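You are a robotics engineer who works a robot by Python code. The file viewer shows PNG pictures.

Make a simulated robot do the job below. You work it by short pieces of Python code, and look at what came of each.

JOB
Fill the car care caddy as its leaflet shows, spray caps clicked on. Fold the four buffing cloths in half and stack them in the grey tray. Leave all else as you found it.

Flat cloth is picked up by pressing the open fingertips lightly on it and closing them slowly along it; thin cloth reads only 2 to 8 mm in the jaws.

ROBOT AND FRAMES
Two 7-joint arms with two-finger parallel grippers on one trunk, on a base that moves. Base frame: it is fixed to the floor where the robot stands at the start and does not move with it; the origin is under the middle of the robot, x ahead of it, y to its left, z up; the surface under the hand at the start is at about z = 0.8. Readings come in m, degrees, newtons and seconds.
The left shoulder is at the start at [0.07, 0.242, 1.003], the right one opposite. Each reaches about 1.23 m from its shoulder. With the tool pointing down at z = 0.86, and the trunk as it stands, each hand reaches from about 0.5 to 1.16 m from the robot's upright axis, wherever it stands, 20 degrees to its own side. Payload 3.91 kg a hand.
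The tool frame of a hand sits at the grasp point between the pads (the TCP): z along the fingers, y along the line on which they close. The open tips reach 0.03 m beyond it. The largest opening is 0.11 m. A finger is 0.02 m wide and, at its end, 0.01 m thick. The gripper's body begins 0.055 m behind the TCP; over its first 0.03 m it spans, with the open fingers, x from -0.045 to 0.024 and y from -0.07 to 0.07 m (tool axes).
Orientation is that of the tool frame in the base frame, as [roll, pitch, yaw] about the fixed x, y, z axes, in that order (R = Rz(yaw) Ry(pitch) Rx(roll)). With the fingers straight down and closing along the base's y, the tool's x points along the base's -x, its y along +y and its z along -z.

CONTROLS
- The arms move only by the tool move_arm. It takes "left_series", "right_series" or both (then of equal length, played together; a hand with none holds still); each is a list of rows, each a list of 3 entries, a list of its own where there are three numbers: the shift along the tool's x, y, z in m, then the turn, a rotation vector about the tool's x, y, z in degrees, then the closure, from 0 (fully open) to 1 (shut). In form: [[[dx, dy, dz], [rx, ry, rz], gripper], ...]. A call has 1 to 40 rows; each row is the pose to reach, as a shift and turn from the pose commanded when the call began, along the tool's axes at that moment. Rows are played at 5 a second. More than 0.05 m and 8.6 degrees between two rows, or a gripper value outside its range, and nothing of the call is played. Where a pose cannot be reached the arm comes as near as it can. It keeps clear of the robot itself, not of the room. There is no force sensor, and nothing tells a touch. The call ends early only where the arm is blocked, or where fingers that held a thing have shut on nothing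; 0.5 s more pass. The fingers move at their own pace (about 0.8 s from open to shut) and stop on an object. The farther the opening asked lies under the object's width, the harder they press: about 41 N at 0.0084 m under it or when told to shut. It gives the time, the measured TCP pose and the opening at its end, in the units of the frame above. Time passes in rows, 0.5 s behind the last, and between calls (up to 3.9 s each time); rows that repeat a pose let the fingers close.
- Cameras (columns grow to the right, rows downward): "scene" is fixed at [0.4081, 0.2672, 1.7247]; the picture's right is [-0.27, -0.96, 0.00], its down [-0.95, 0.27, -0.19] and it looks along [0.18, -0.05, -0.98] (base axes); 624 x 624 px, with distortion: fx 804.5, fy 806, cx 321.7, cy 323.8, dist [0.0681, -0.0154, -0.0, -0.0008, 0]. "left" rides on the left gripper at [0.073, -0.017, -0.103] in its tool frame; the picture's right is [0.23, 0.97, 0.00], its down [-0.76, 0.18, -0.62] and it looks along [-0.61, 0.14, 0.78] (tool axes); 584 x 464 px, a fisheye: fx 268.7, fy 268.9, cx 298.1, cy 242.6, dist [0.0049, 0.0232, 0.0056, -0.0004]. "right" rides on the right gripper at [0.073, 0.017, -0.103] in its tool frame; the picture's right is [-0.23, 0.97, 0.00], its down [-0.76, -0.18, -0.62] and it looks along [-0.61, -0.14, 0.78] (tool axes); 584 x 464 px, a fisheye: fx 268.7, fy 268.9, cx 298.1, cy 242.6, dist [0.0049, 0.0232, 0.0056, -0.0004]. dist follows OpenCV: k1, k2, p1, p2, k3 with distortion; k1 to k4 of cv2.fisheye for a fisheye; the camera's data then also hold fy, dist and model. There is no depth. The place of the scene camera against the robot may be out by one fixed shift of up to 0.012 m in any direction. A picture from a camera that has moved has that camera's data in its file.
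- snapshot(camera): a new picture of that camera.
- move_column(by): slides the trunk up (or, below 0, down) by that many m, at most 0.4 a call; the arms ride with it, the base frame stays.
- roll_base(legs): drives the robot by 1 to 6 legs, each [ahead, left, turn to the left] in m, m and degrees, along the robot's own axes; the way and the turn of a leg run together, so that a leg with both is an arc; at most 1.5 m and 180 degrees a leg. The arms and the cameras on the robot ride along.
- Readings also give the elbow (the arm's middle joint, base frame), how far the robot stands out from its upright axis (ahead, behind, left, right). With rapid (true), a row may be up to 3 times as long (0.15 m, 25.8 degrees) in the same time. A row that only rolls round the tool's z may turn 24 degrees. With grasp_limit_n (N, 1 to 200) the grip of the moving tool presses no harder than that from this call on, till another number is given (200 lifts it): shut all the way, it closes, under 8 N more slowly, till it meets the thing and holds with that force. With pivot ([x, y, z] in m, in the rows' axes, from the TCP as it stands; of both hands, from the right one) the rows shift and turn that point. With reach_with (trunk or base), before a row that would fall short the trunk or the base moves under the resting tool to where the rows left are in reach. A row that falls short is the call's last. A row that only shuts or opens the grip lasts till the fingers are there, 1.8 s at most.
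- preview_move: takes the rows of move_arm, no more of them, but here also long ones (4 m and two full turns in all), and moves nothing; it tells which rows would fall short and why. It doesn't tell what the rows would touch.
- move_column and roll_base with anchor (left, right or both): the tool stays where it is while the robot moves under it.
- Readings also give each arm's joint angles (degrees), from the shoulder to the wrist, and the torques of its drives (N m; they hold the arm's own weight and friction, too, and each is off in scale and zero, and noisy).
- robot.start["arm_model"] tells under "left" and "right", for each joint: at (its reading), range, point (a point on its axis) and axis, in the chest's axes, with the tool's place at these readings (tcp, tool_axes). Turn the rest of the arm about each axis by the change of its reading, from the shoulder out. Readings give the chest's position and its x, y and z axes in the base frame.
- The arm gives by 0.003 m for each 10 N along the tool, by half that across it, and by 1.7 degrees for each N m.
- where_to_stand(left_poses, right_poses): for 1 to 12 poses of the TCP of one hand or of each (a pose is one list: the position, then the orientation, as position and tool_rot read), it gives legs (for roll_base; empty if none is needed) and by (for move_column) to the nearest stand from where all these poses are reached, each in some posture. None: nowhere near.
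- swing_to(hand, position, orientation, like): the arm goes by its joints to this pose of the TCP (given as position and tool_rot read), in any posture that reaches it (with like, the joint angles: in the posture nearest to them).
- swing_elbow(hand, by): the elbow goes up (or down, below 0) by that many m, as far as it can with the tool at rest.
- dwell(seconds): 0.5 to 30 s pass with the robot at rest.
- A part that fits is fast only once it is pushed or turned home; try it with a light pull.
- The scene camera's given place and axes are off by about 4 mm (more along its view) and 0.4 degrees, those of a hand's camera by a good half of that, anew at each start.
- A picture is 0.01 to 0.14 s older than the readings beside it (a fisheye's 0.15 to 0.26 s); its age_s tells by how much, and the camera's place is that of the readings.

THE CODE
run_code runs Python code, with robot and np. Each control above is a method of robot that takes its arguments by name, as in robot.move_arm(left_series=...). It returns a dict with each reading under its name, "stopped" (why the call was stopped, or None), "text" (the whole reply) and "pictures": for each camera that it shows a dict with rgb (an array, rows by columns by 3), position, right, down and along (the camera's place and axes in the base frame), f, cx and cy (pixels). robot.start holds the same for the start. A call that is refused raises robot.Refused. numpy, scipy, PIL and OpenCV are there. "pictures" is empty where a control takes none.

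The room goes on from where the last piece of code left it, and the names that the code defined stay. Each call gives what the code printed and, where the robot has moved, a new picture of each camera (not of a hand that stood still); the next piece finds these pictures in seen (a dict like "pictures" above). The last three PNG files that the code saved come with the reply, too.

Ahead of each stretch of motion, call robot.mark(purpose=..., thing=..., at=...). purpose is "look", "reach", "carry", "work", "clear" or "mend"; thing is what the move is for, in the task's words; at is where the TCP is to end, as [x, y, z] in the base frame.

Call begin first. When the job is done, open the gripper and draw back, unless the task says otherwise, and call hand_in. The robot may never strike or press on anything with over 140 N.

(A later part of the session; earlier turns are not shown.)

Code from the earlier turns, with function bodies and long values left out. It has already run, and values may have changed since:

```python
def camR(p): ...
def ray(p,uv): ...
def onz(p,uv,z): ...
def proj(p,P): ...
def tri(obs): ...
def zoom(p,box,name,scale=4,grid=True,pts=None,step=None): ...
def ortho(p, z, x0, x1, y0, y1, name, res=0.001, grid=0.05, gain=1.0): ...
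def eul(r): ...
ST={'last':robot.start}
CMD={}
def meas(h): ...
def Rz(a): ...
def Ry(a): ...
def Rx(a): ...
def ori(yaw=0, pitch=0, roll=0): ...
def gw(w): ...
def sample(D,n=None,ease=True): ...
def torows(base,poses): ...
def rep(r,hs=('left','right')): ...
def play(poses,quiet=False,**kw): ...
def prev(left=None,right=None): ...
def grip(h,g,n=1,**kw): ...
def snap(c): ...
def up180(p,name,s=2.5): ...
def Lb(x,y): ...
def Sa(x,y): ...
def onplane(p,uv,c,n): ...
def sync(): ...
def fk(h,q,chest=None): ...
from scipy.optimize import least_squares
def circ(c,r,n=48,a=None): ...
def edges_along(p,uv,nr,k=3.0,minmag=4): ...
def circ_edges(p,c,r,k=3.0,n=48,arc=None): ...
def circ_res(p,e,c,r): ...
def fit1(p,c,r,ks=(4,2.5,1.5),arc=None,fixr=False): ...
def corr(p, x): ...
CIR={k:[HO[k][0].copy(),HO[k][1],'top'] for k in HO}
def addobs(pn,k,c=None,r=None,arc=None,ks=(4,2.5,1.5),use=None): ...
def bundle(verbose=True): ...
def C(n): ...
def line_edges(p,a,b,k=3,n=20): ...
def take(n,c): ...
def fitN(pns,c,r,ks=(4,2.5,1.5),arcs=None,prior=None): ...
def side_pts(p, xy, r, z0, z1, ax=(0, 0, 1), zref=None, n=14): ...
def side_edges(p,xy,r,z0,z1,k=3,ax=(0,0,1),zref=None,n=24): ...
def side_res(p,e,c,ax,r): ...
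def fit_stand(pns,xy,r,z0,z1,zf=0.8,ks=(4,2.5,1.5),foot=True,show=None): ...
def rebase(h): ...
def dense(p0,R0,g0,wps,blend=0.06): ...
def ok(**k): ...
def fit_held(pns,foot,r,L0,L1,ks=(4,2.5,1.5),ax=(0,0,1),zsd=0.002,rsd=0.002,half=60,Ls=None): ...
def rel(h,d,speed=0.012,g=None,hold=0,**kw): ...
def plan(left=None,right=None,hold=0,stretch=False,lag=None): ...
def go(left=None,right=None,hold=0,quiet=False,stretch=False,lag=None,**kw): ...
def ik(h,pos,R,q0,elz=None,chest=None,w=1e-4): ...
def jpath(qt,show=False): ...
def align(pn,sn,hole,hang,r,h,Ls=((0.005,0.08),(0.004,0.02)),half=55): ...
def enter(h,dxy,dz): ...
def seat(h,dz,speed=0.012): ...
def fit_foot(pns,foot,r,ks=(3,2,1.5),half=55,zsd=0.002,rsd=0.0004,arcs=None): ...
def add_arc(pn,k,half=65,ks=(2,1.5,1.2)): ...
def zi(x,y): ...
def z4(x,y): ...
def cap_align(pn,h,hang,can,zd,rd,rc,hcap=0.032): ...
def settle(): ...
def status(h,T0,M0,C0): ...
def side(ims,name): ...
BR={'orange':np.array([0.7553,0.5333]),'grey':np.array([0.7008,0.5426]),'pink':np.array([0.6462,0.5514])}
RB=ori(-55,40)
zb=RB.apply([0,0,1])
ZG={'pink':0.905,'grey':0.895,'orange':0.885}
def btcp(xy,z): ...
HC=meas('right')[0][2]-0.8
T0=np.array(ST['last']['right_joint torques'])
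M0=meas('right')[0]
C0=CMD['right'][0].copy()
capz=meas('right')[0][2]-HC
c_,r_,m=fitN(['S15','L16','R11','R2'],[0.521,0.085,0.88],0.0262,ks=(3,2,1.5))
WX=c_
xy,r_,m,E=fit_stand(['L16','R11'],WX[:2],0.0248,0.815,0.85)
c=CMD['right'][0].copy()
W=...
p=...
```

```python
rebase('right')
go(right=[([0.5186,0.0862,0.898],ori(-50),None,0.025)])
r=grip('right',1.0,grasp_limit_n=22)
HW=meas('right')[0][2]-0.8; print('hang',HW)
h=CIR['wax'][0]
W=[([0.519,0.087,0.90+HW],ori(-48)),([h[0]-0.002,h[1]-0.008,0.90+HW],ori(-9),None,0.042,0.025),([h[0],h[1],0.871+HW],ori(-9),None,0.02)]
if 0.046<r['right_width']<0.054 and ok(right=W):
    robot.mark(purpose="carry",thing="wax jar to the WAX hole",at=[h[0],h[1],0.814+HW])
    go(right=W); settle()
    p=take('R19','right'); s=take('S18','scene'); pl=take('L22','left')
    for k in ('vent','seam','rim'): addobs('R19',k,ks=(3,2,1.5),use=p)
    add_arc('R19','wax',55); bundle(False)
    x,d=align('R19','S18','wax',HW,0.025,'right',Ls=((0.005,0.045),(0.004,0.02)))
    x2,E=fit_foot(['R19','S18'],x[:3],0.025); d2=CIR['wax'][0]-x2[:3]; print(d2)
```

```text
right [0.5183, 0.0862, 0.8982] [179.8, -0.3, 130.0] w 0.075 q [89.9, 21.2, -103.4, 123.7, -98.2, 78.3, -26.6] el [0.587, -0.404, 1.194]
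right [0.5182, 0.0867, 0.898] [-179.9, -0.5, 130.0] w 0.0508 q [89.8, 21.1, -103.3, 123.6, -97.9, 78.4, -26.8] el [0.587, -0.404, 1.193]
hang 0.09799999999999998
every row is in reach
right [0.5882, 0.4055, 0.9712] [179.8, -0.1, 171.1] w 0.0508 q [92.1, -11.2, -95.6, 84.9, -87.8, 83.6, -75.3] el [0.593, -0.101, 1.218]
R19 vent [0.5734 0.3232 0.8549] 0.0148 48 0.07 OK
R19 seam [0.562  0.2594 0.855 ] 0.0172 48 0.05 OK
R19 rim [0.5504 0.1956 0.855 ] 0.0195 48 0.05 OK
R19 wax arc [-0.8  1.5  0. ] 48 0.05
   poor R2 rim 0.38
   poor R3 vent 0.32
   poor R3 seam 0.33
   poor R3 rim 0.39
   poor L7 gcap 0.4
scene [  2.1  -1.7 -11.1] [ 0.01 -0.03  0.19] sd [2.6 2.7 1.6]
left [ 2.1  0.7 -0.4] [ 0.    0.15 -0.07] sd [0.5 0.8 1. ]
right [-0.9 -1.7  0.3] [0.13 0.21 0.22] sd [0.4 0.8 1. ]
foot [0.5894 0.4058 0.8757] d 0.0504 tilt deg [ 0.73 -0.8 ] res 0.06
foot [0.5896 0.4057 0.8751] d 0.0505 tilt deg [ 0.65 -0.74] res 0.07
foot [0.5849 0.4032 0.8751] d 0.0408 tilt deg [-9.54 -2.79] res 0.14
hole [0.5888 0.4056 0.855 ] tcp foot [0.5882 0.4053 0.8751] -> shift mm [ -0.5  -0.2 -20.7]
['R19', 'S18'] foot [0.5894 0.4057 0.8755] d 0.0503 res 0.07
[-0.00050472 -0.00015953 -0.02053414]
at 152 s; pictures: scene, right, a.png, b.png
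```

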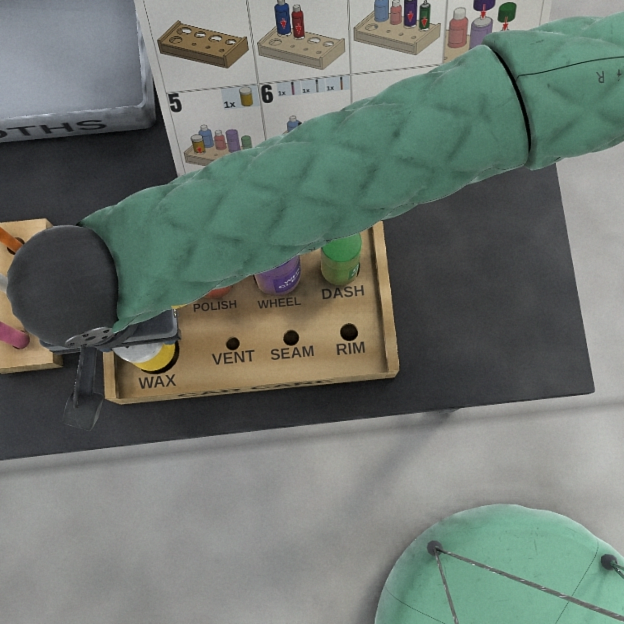

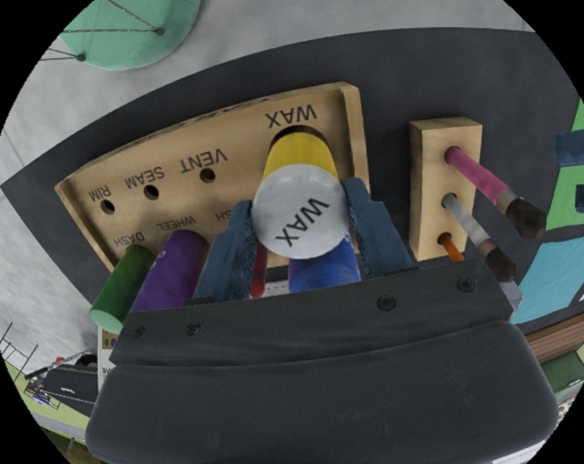

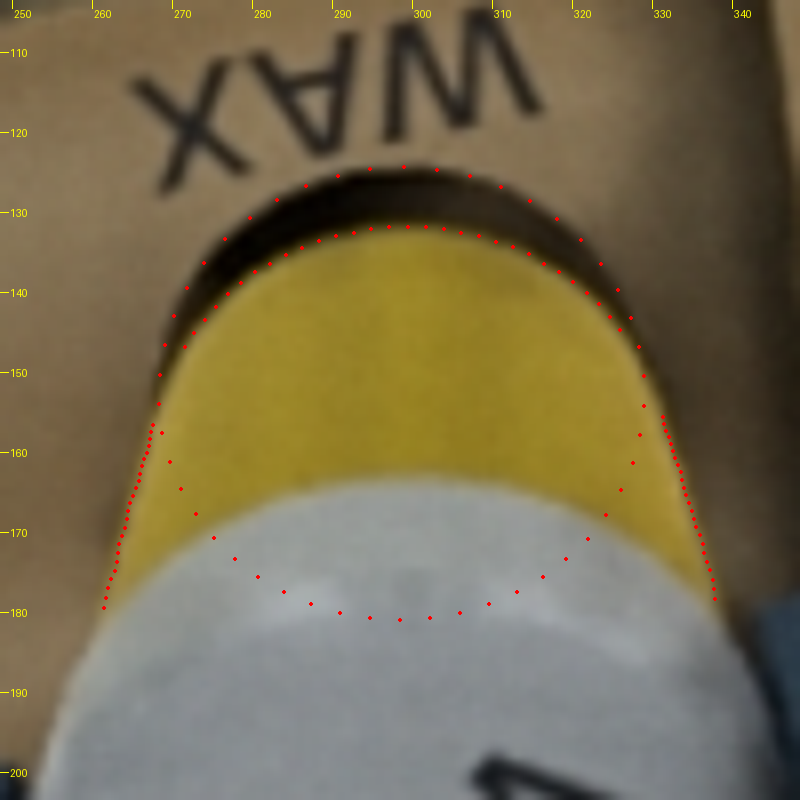

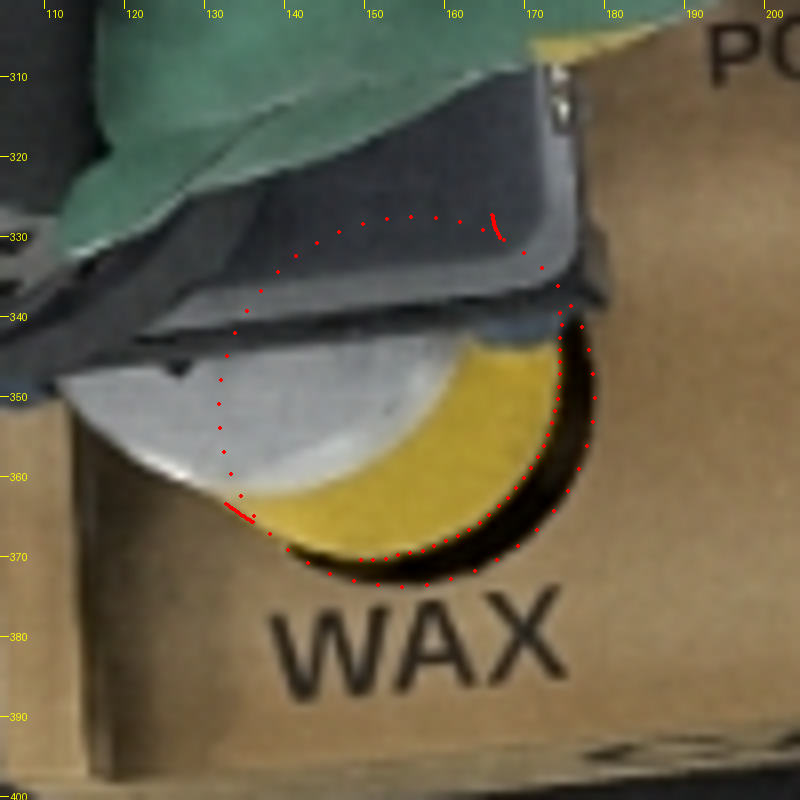

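```python
lag=enter('right',(-0.0005,-0.0002),-0.0255)
if lag<0.002:
    seat('right',0.8122+HW-meas('right')[0][2]); fz=meas('right')[0][2]-HW; print('foot z',fz)
    if abs(fz-0.8135)<0.002:
        robot.mark(purpose="clear",thing="wax jar",at=[0.50,-0.08,1.12])
        c=CMD['right'][0].copy()
        play({'right':[(c+[0,0,0.001],CMD['right'][1],gw(0.066))]},quiet=True)
        W=[(c+[-0.004,0,0.075],None,None),([0.545,0.33,1.06],None,None),([0.50,-0.08,1.12],None,None)]
        if ok(right=W): go(right=W)
        p=take('L23','left'); s=take('S19','scene')
        zoom(p,(240,60,400,260),'a.png',6)
```

```text
right [0.5879, 0.4057, 0.9449] [179.8, -0.2, 171.1] w 0.0508 q [90.7, -11.4, -97.1, 84.6, -89.0, 82.3, -75.3] el [0.593, -0.1, 1.204]
moved mm [ -0.3   0.4 -26.2] asked -25.5 dtorque [-0.4 -0.5  0.6  0.9 -0.1 -0.1 -0. ]
right [0.5875, 0.4052, 0.9116] [179.8, 0.0, 171.1] w 0.0508 q [88.9, -11.6, -99.0, 84.1, -90.7, 80.6, -75.3] el [0.592, -0.098, 1.186]
moved mm [ -0.4  -0.5 -33.3] asked -34.7 dtorque [-1.9 -1.3 -2.5 -0.8  0.3 -0.   0. ]
foot z 0.8136
every row is in reach
right [0.5006, -0.0808, 1.1189] [179.6, -0.1, 171.2] w 0.0658 q [101.2, 43.2, -86.4, 135.5, -76.5, 91.5, -78.3] el [0.481, -0.585, 1.286]
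at 159 s; pictures: scene, right, a.png
```

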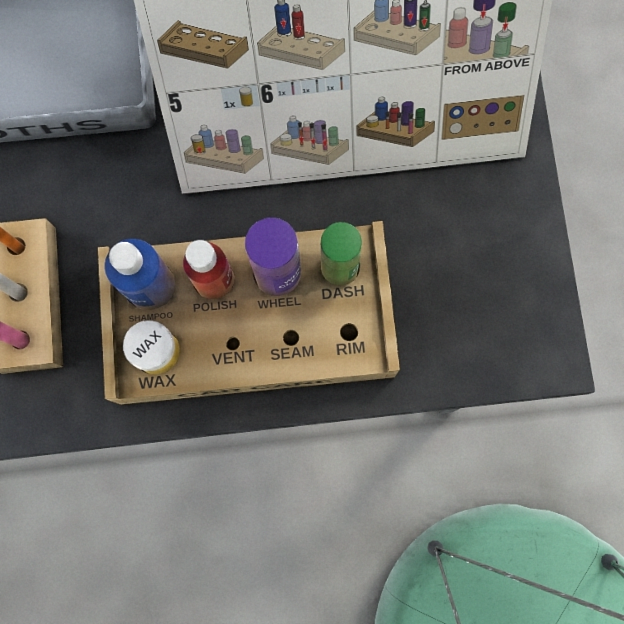

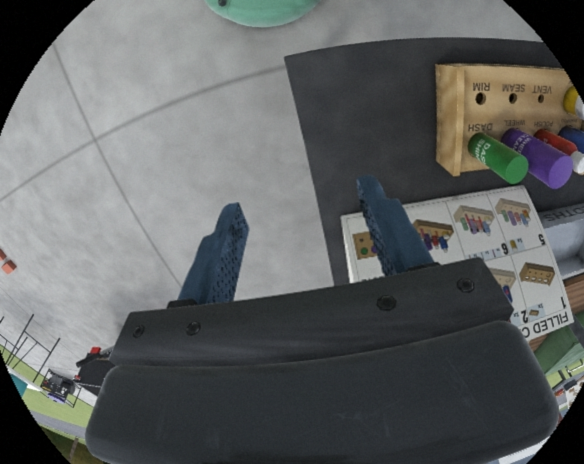

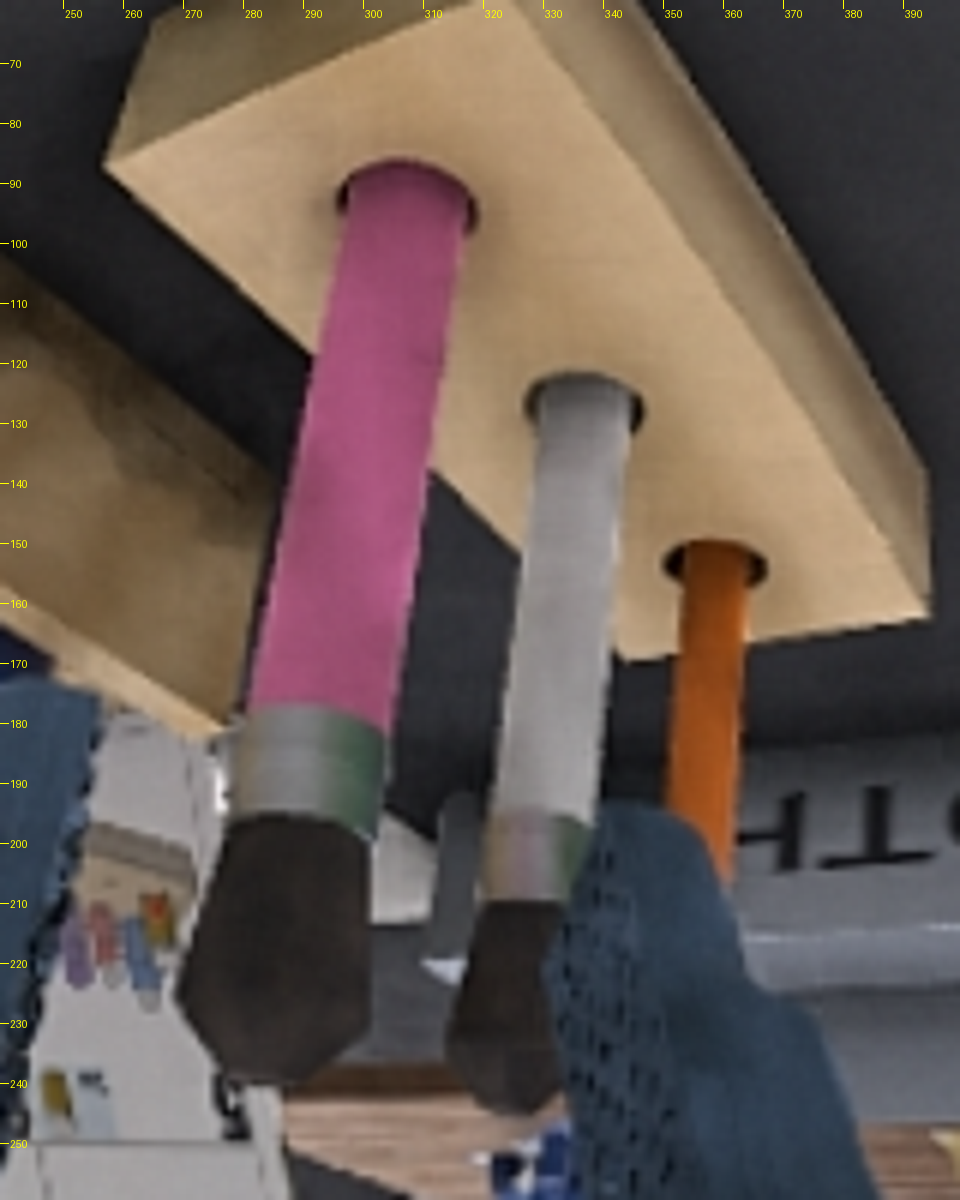

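```python
RAD={'orange':0.0063,'grey':0.0076,'pink':0.0087}
for k in BR:
    for pns in (['L23','L13'],['L23','R19'] if k!='orange' else ['L23','L13','L4']):
        xy,r_,m,E=fit_stand(pns,BR[k],RAD[k],0.85,0.885,foot=False,ks=(2.5,1.5)); print(k,pns,xy.round(4),round(2*r_,4),round(m,2))
rebase('left')
gp=btcp(BR['pink'],ZG['pink']); h=CIR['rim'][0]
W=[(gp,RB,None,0.02),(gp+[0,0,0.115],None),(btcp([0.545,0.46],1.02),None),(btcp(h[:2],1.0),None),(btcp(h[:2],0.915),None)]
r=prev(left=W)
q,e=ik('left',btcp(h[:2],0.915),RB,ST['last']['left_joint angles'],elz=1.2); print(q.round(0),e,fk('left',q)[2].round(2))
```

```text
orange ['L23', 'L13'] [0.7546 0.5379] 0.0131 0.08
orange ['L23', 'L13', 'L4'] [0.7547 0.5337] 0.0127 0.18
grey ['L23', 'L13'] [0.6985 0.5476] 0.016 0.23
grey ['L23', 'R19'] [0.7035 0.544 ] 0.0154 0.15
pink ['L23', 'L13'] [0.6486 0.5475] 0.0174 0.21
pink ['L23', 'R19'] [0.6457 0.5505] 0.0172 0.13
every row is in reach
[  93.   72. -112.  141.   60.  -39.   25.] 6.275549176098421e-06 [[0.07 0.16 1.2 ]
 [0.07 0.24 1.2 ]
 [0.12 0.4  1.21]
 [0.27 0.75 1.2 ]
 [0.36 0.61 1.16]
 [0.47 0.3  1.08]
 [0.49 0.27 1.04]]
at 159 s; pictures: scene
```

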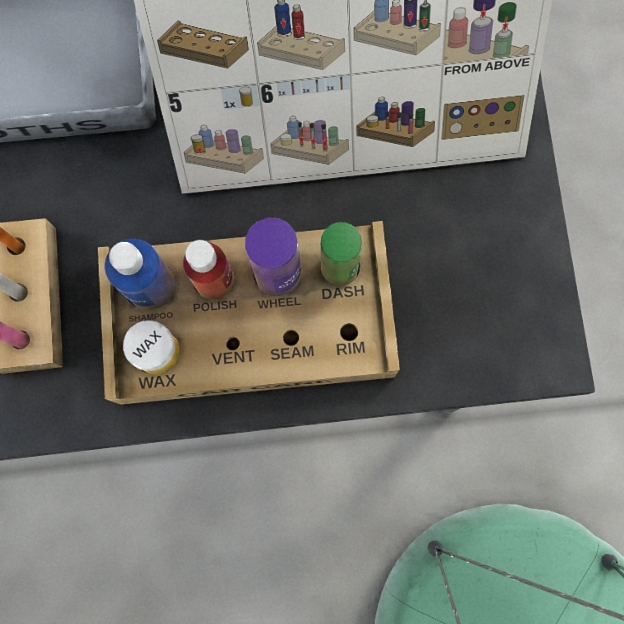

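```python
for k in BR:
    xy,r_,m,E=fit_stand(['L23','L13','L4']+(['R19'] if k!='orange' else []),BR[k],RAD[k],0.85,0.885,foot=False,ks=(2.5,1.5)); print(k,xy.round(4),round(2*r_,4),round(m,2)); BR[k]=xy
gp=btcp(BR['pink'],ZG['pink'])
robot.mark(purpose="reach",thing="pink rim brush",at=gp.round(3).tolist())
go(left=[(gp,RB,gw(0.04),0.02)])
r=grip('left',1.0,grasp_limit_n=20)
p=take('L24','left'); zoom(p,(240,70,380,290),'a.png',5)
GP=meas('left')
```

```text
orange [0.7547 0.5337] 0.0127 0.18
grey [0.7007 0.5425] 0.0153 0.22
pink [0.6462 0.5512] 0.0177 0.24
left [0.6392, 0.5606, 0.9191] [-179.9, 40.0, 125.3] w 0.0391 q [110.8, 91.6, -125.0, 110.2, 114.9, -46.5, -50.7] el [0.092, 0.784, 1.188]
left [0.6402, 0.5601, 0.9192] [-179.7, 39.9, 125.5] w 0.0172 q [110.6, 91.5, -124.9, 110.1, 115.0, -46.6, -50.6] el [0.093, 0.784, 1.189]
at 163 s; pictures: scene, left, a.png
```

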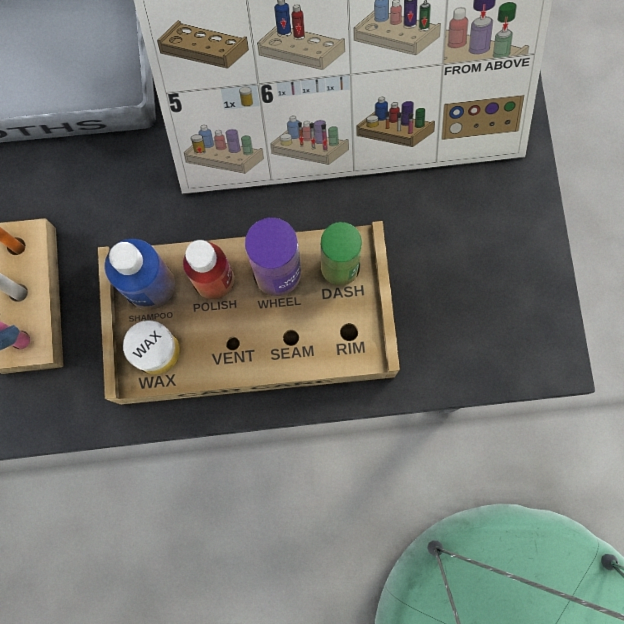

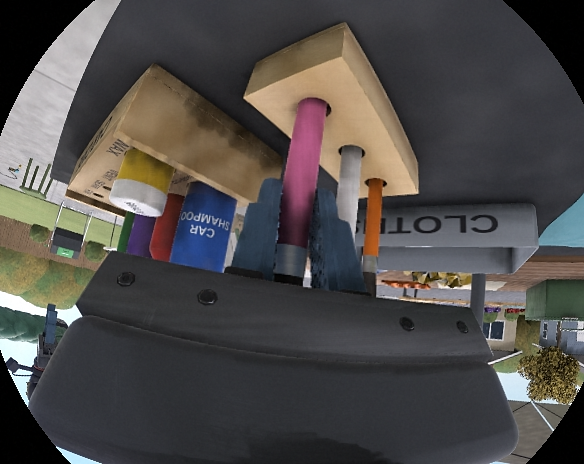

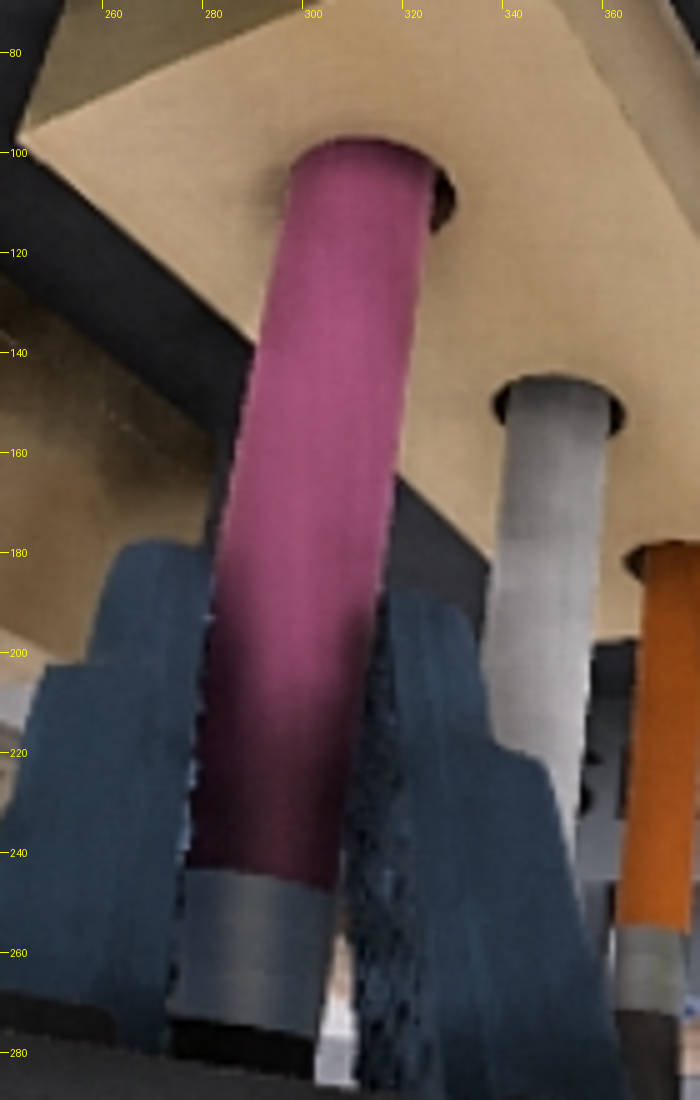

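```python
def brush_carry(k,hole):
    c=CMD['left'][0].copy(); h=CIR[hole][0]; hang=ZG[k]-0.80
    zc=0.915+hang
    W=[(c+[0,0,0.05],None,None,0.025,0.0),(c+[0,0,zc-ZG[k]],None,None,0.04,0.03),(btcp([0.59,0.46],zc),None),(btcp(h[:2]+[0.002,0.01],zc),None,None,0.042,0.025),(btcp(h[:2],0.864+hang),None,None,0.02)]
    if ok(left=W):
        robot.mark(purpose="carry",thing="%s brush to the %s hole"%(k,hole.upper()),at=btcp(h[:2],ZG[k]+0.01).round(3).tolist())
        go(left=W); settle(); return True
if brush_carry('pink','rim'):
    p=take('L25','left'); s=take('S20','scene'); pr=take('R20','right')
    h=CIR['rim'][0]; hp=circ(*CIR['rim'][:2])
    def zc_(n,X,w,sc,pts=None):
        u=proj(C(n),X).round().astype(int); return zoom(C(n),(u[0]-w,u[1]-w,u[0]+w,u[1]+w),None,sc,pts=None if pts is None else proj(C(n),pts))
    zc_('L25',h+[0,0,0.015],55,8,hp).save('a.png'); side([zc_('S20',h,35,10,hp),zc_('R20',h,35,10,hp)],'b.png')
```

```text
every row is in reach
left [0.5453, 0.203, 0.9836] [-179.8, 40.2, 125.4] w 0.0171 q [104.4, 72.3, -116.9, 142.5, 66.7, -40.3, 23.5] el [0.264, 0.748, 1.237]
at 167 s; pictures: scene, left, a.png, b.png
```

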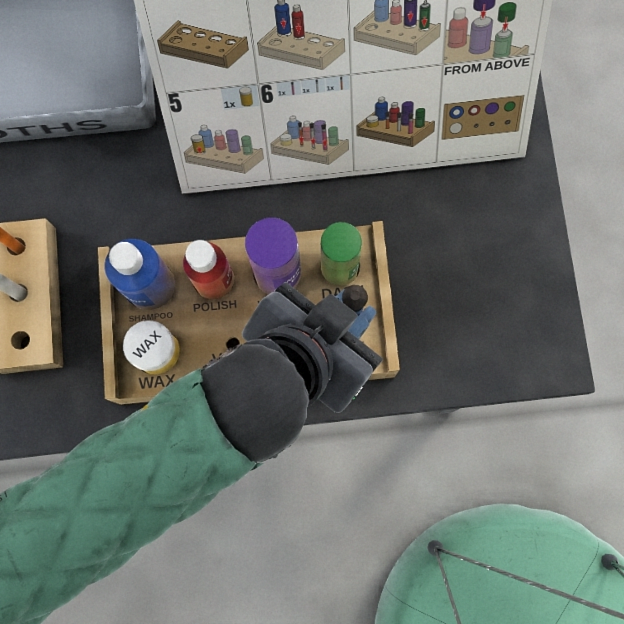

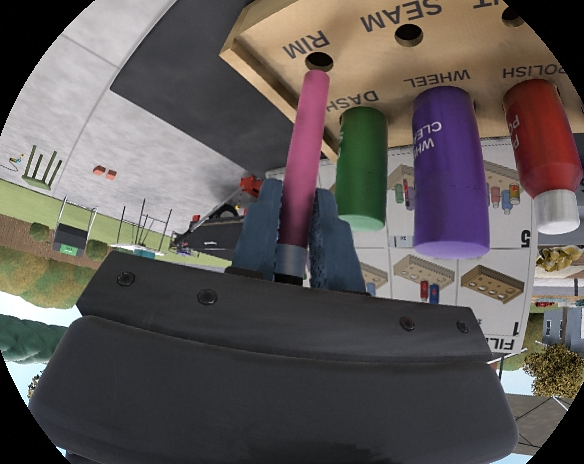

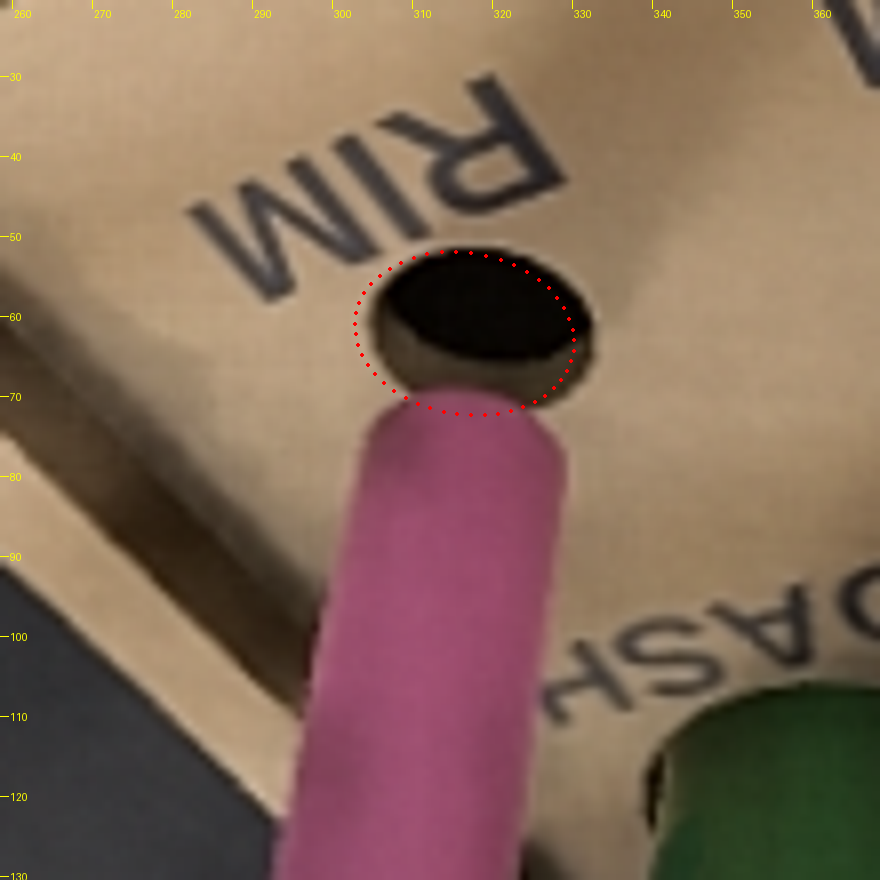

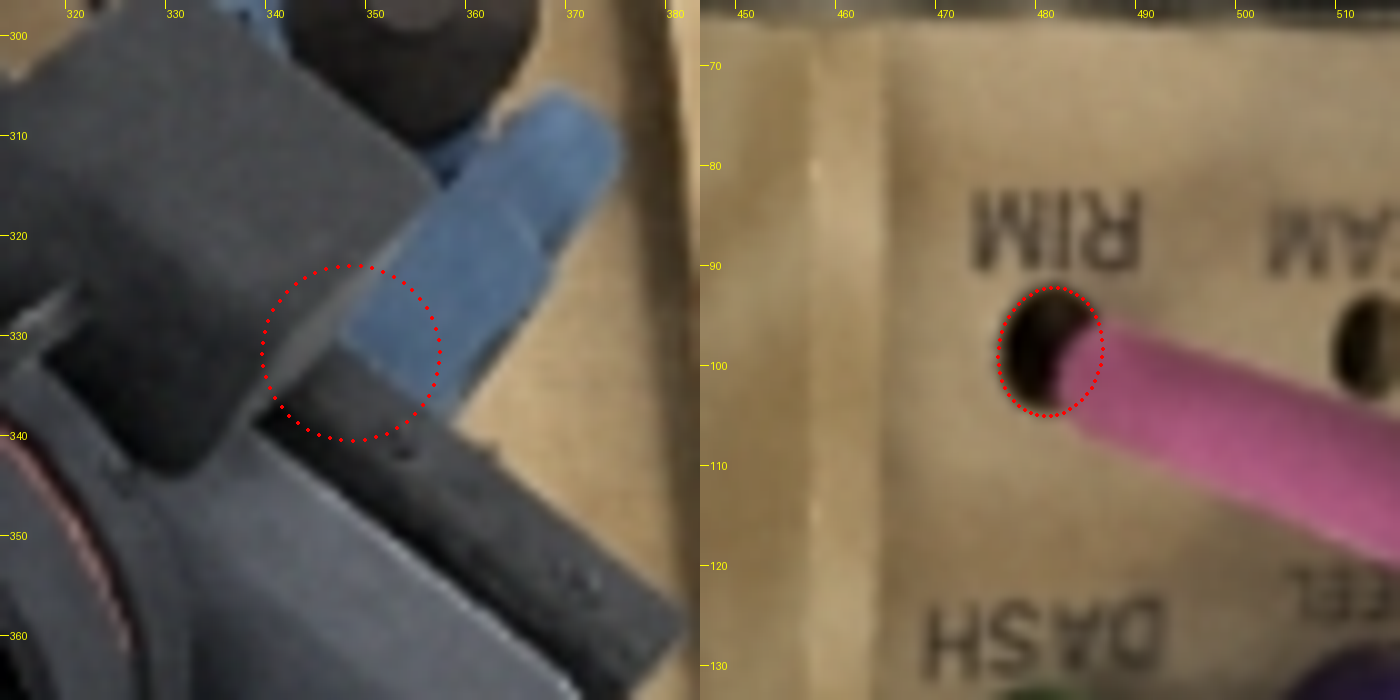

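```python
def register(pn,holes,ks=(5,3,2,1.5)):
    # shift and turn this one picture's camera a little, so that the known holes match
    base=C(pn); x=np.zeros(6)
    for k in ks:
        p=corr(base,x); E={}
        for hk,arc in holes.items():
            c,r=CIR[hk][:2]; a=np.degrees(np.arctan2(*(p['position'][:2]-c[:2])[::-1]))
            E[hk]=circ_edges(p,c,r,k,arc=None if arc is None else (a-arc,a+arc))
        def f(x):
            p=corr(base,x); return np.concatenate([circ_res(p,e,*CIR[hk][:2]) for hk,e in E.items()]+[x[:3]/0.001*0.5,x[3:]/np.radians(0.15)*0.5])
        s=least_squares(f,x,loss='soft_l1',f_scale=0.3,x_scale=1e-3); x=s.x
    print(pn,'registered',(x[:3]*1000).round(1),np.degrees(x[3:]).round(2),'res',np.median(np.abs(s.fun)).round(2))
    return corr(base,x)
def brush_align(ln,rn,k,hole,hl,hr,fz=0.868):
    pl=register(ln,hl); pr=register(rn,hr); h=CIR[hole][0]
    t,R=meas('left'); g=t+R.apply([0,0,0.018])
    x,E=fit_held([pl,pr],np.r_[g[:2],fz],RAD[k],0,0,Ls=((0.006,0.065),(0.008,0.06)),zsd=0.005,rsd=0.0003,half=60,ks=(4,3,2,1.5))
    print('grasp point',g.round(4),'hole',h.round(4),'shift mm',((h-x[:3])*1000).round(1))
    ims=[]
    for p,e,w,sc in ((pl,E[0],50,8),(pr,E[1],40,10)):
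        u=proj(p,h+[0,0,0.025]).round().astype(int); ims.append(zoom(p,(u[0]-w,u[1]-w,u[0]+w,u[1]+w),None,sc,pts=np.r_[e,proj(p,circ(*CIR[hole][:2]))]))
    side(ims,'a.png'); return x,h-x[:3]
x,d=brush_align('L25','R20','pink','rim',{'rim':110,'seam':None},{'rim':90,'seam':None,'vent':None})
```

```text
L25 registered [-0.2 -1.8  3.1] [ 0.04 -0.08 -0.39] res 0.21
R20 registered [-1.5  0.9 -0.1] [-0.05  0.14 -0.06] res 0.09
foot [0.5525 0.1929 0.8707] d 0.0178 tilt deg [0.22 0.93] res 0.19
grasp point [0.5522 0.1935 0.9698] hole [0.5506 0.1945 0.8552] shift mm [ -1.9   1.5 -15.5]
at 167 s; pictures: a.png
```

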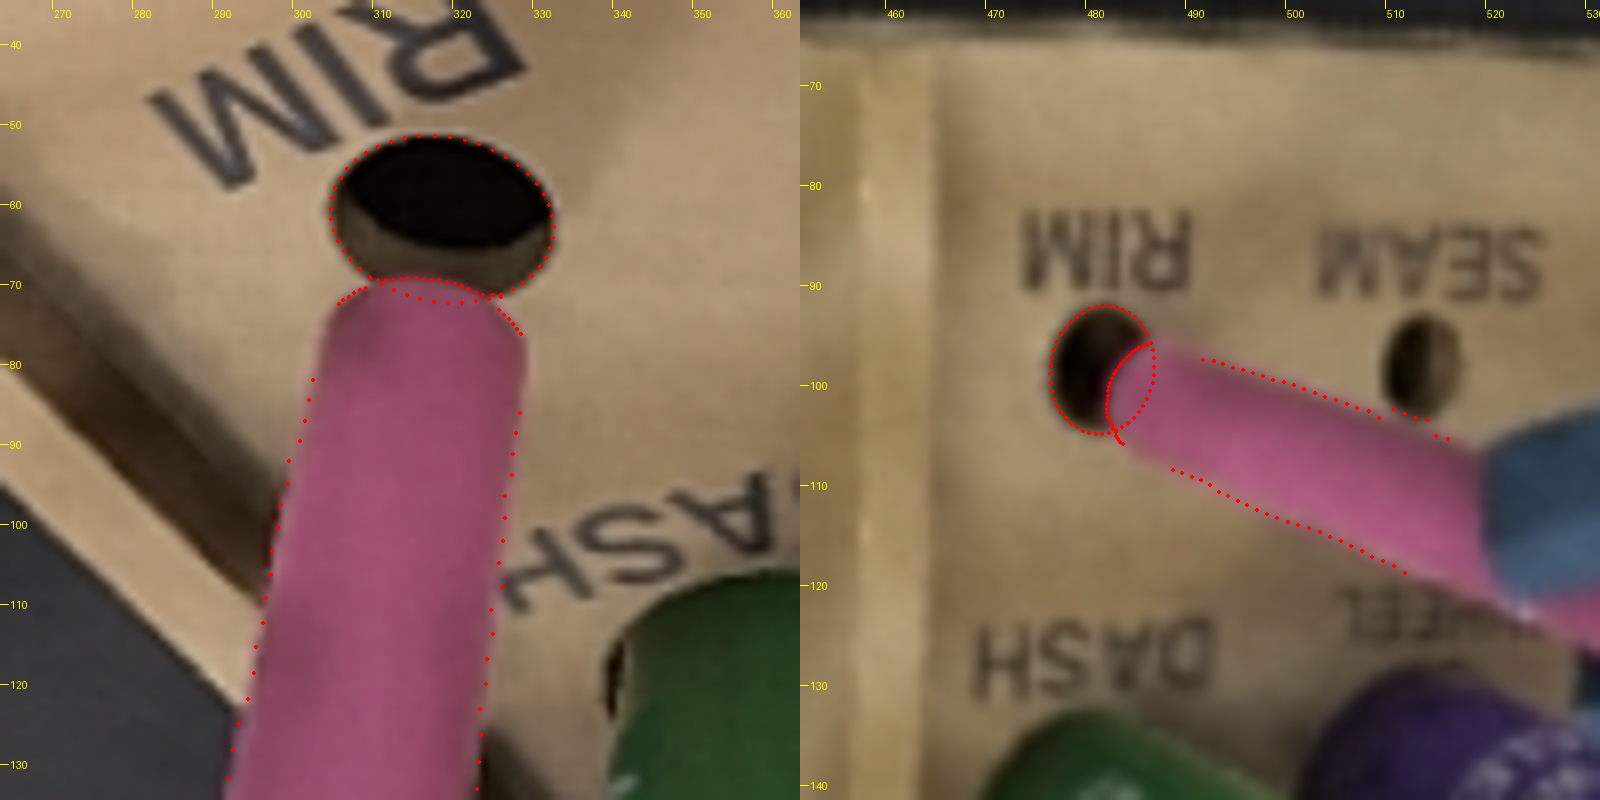

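```python
FZ=x[2]-0.0005; hang=meas('left')[0][2]-FZ
lag=enter('left',(-0.0018,0.0014),-0.0215)
settle()
p=take('L26','left'); pr=take('R21','right')
side([zoom(C('L25'),(270,45,360,200),None,6),zoom(p,(270,45,360,200),None,6),zoom(pr,(460,75,540,140),None,8)],'a.png')
```

```text
left [0.5432, 0.2042, 0.962] [-179.8, 40.2, 125.4] w 0.0171 q [101.8, 72.2, -117.4, 142.1, 63.1, -39.2, 24.5] el [0.266, 0.747, 1.228]
moved mm [ -2.3   1.2 -21.5] asked -21.5 dtorque [-0.5  0.4  0.1  0.7 -0.1 -0.   0. ]
at 169 s; pictures: scene, left, a.png
```

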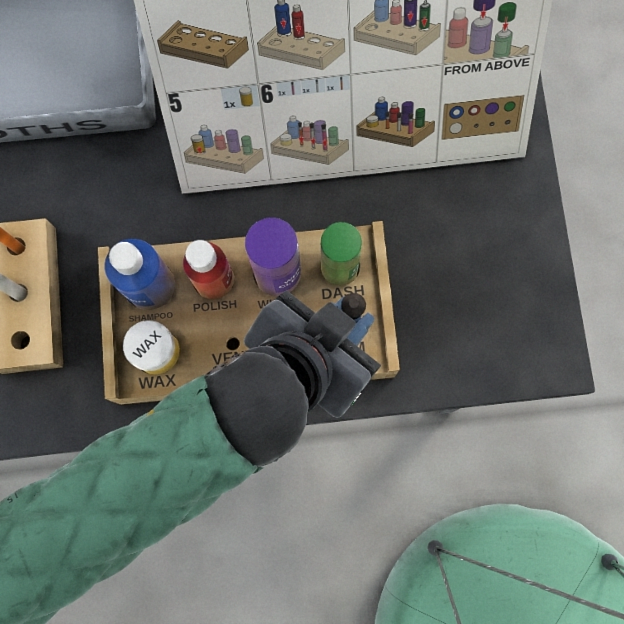

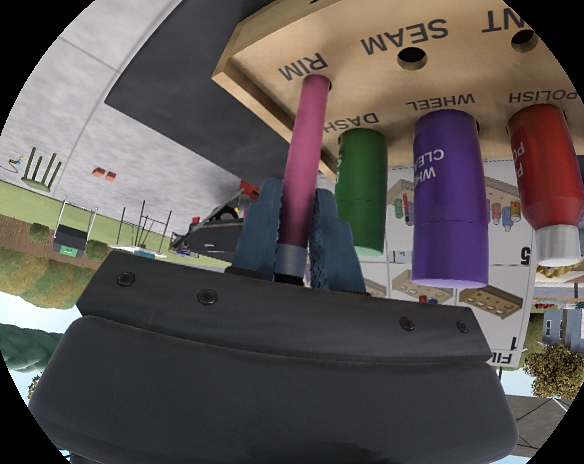

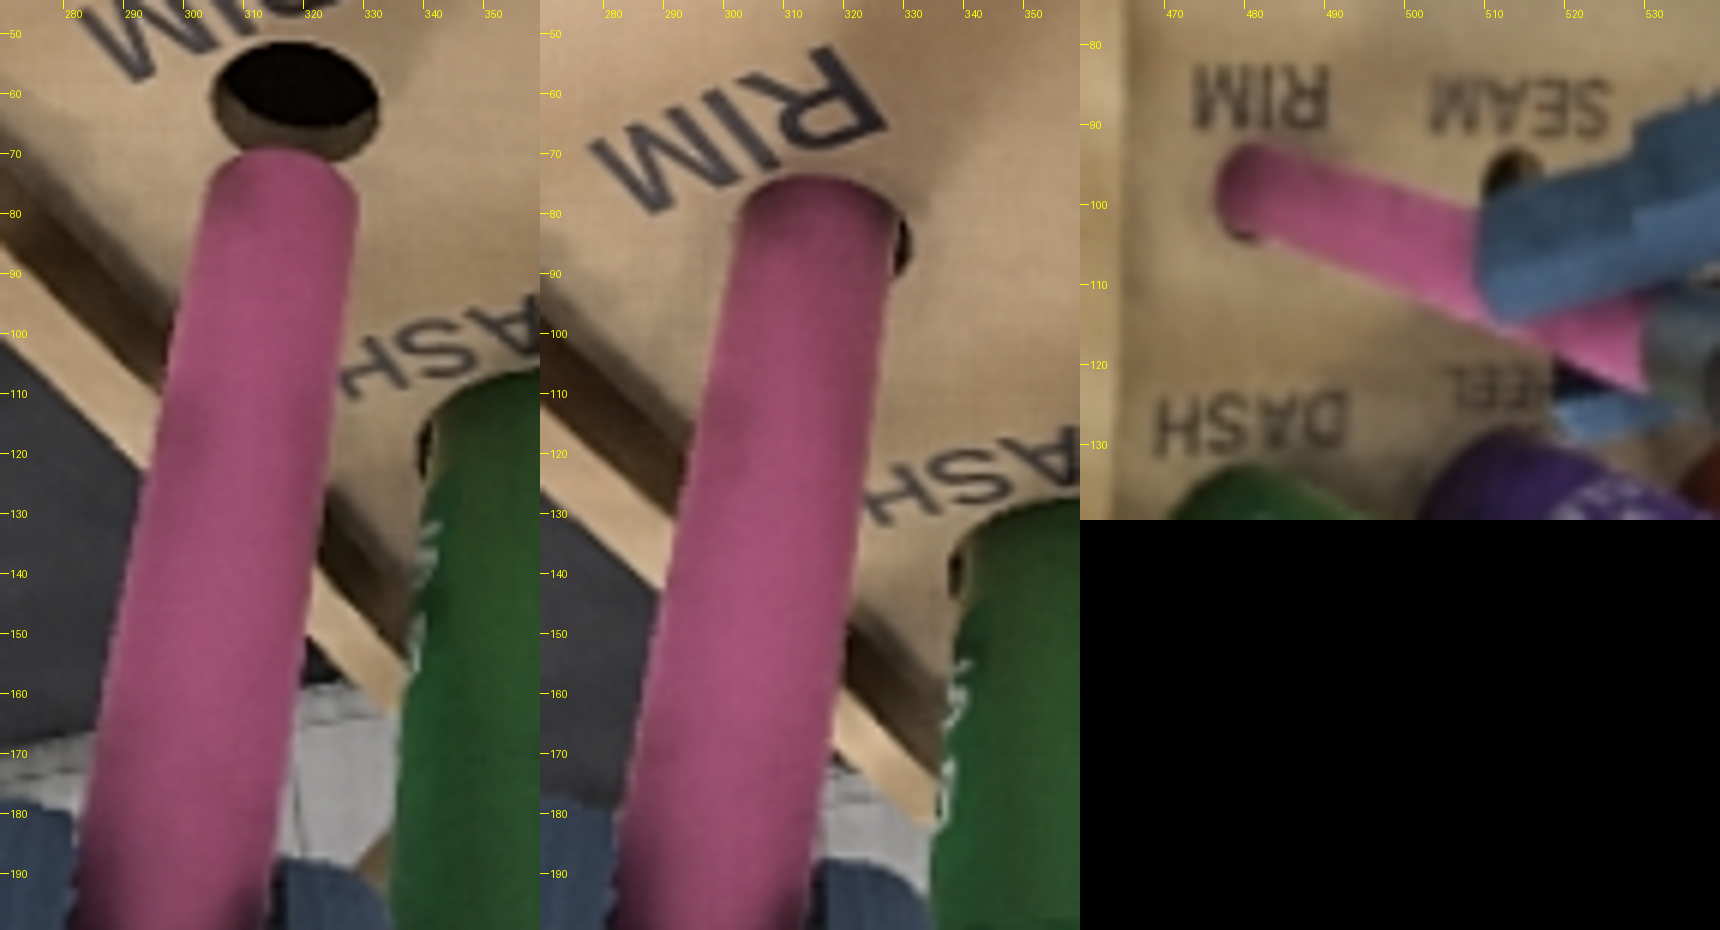

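```python
lag=seat('left',0.8115+hang-meas('left')[0][2]); print('foot z',meas('left')[0][2]-hang)
settle()
p=take('L27','left'); zoom(p,(260,70,380,290),'a.png',5)
```

```text
left [0.5434, 0.2047, 0.9272] [179.9, 40.4, 125.3] w 0.0171 q [99.4, 71.3, -120.0, 141.0, 56.8, -36.7, 27.2] el [0.275, 0.744, 1.218]
moved mm [  0.2   0.5 -34.9] asked -37.3 dtorque [-2.9  0.4 -4.   0.8  0.5 -0.4  0. ]
foot z 0.8139048940348312
at 171 s; pictures: scene, left, a.png
```

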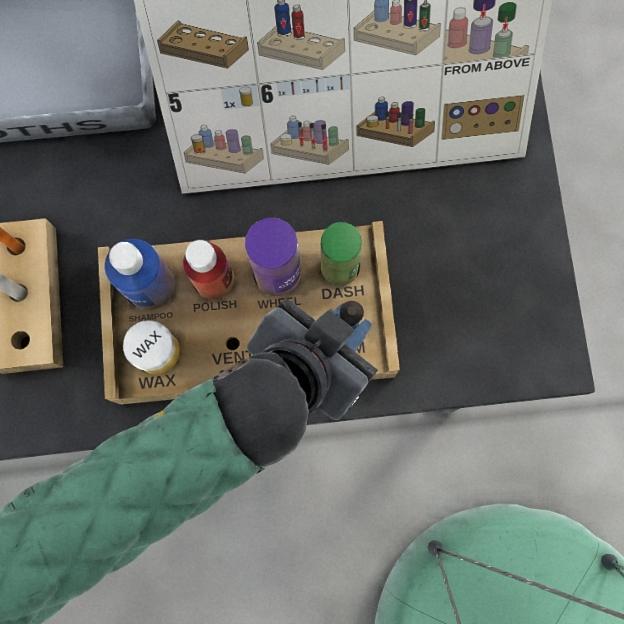

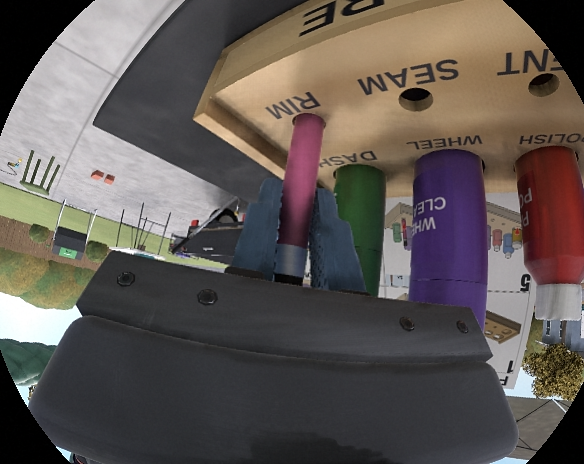

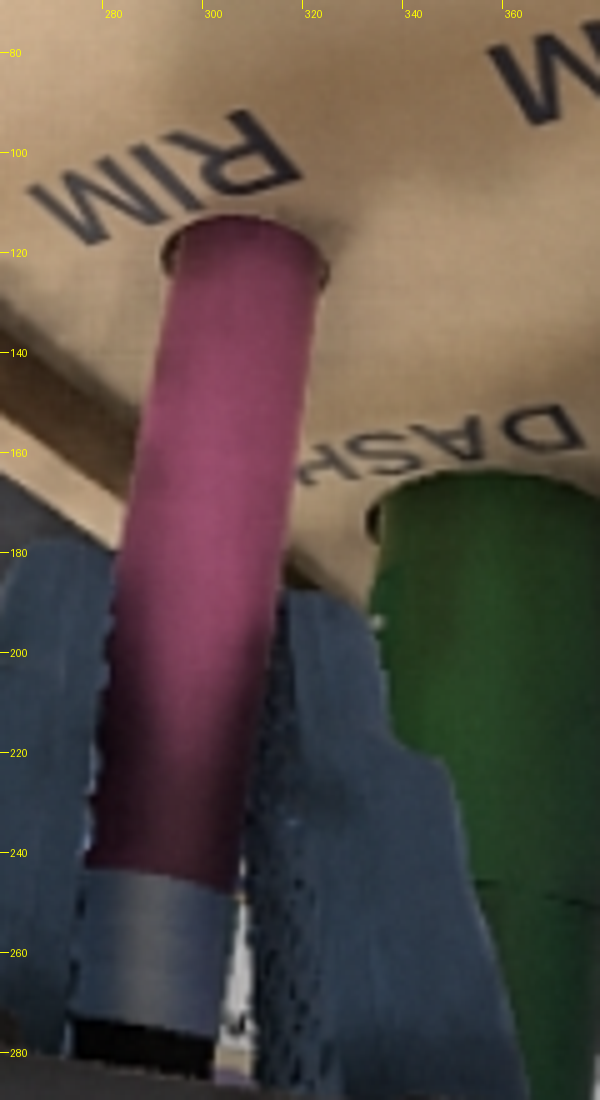

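```python
def brush_next(prevk,k):
    c=CMD['left'][0].copy()
    robot.mark(purpose="clear",thing=prevk+" brush",at=(c-0.07*zb).round(3).tolist())
    play({'left':[(c+[0,0,0.002],CMD['left'][1],gw(0.04))]},quiet=True)
    gp=btcp(BR[k],ZG[k]); so=gp-0.06*zb
    W=[(c-0.075*zb,None,None,0.03,0.02),([0.55,0.44,1.025],None),(gp-0.14*zb,None,None,0.042,0.04),(so,RB,None,0.03)]
    if not ok(left=W): return False
    robot.mark(purpose="reach",thing=k+" brush",at=gp.round(3).tolist())
    go(left=W); rebase('left')
    go(left=[(gp,RB,gw(0.036),0.02)])
    r=grip('left',1.0,grasp_limit_n=20)
    return abs(r['left_width']-2*RAD[k])<0.003
if brush_next('pink','grey') and brush_carry('grey','seam'):
    p=take('L28','left'); s=take('S21','scene'); pr=take('R22','right')
    zoom(pr,(450,60,584,180),'b.png',7)
    x,d=brush_align('L28','R22','grey','seam',{'seam':110,'vent':None},{'seam':80,'vent':None})
```

```text
every row is in reach
left [0.6727, 0.5831, 0.9549] [-179.7, 40.0, 125.6] w 0.04 q [108.9, 89.2, -119.6, 105.5, 118.3, -50.5, -52.0] el [0.113, 0.783, 1.199]
left [0.6935, 0.5522, 0.9083] [179.7, 40.1, 124.7] w 0.0371 q [104.2, 84.7, -120.9, 104.7, 119.1, -43.2, -53.2] el [0.153, 0.778, 1.205]
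left [0.6938, 0.5519, 0.9088] [179.9, 40.1, 124.8] w 0.0146 q [104.1, 84.7, -120.7, 104.6, 119.1, -43.4, -53.1] el [0.154, 0.778, 1.205]
every row is in reach
left [0.5543, 0.2676, 0.9719] [-180.0, 40.0, 124.8] w 0.0146 q [108.8, 79.7, -122.0, 139.4, 76.9, -38.8, 7.0] el [0.197, 0.769, 1.225]
L28 registered [-0.5 -1.   2.4] [ 0.05 -0.14 -0.51] res 0.35
R22 registered [-1.5  0.3 -0.2] [-0.01 -0.01  0.11] res 0.22
foot [0.5614 0.2581 0.8701] d 0.0156 tilt deg [-0.37  1.  ] res 0.13
grasp point [0.5608 0.2584 0.9583] hole [0.5621 0.2583 0.8551] shift mm [  0.7   0.2 -15. ]
at 183 s; pictures: scene, left, b.png, a.png
```

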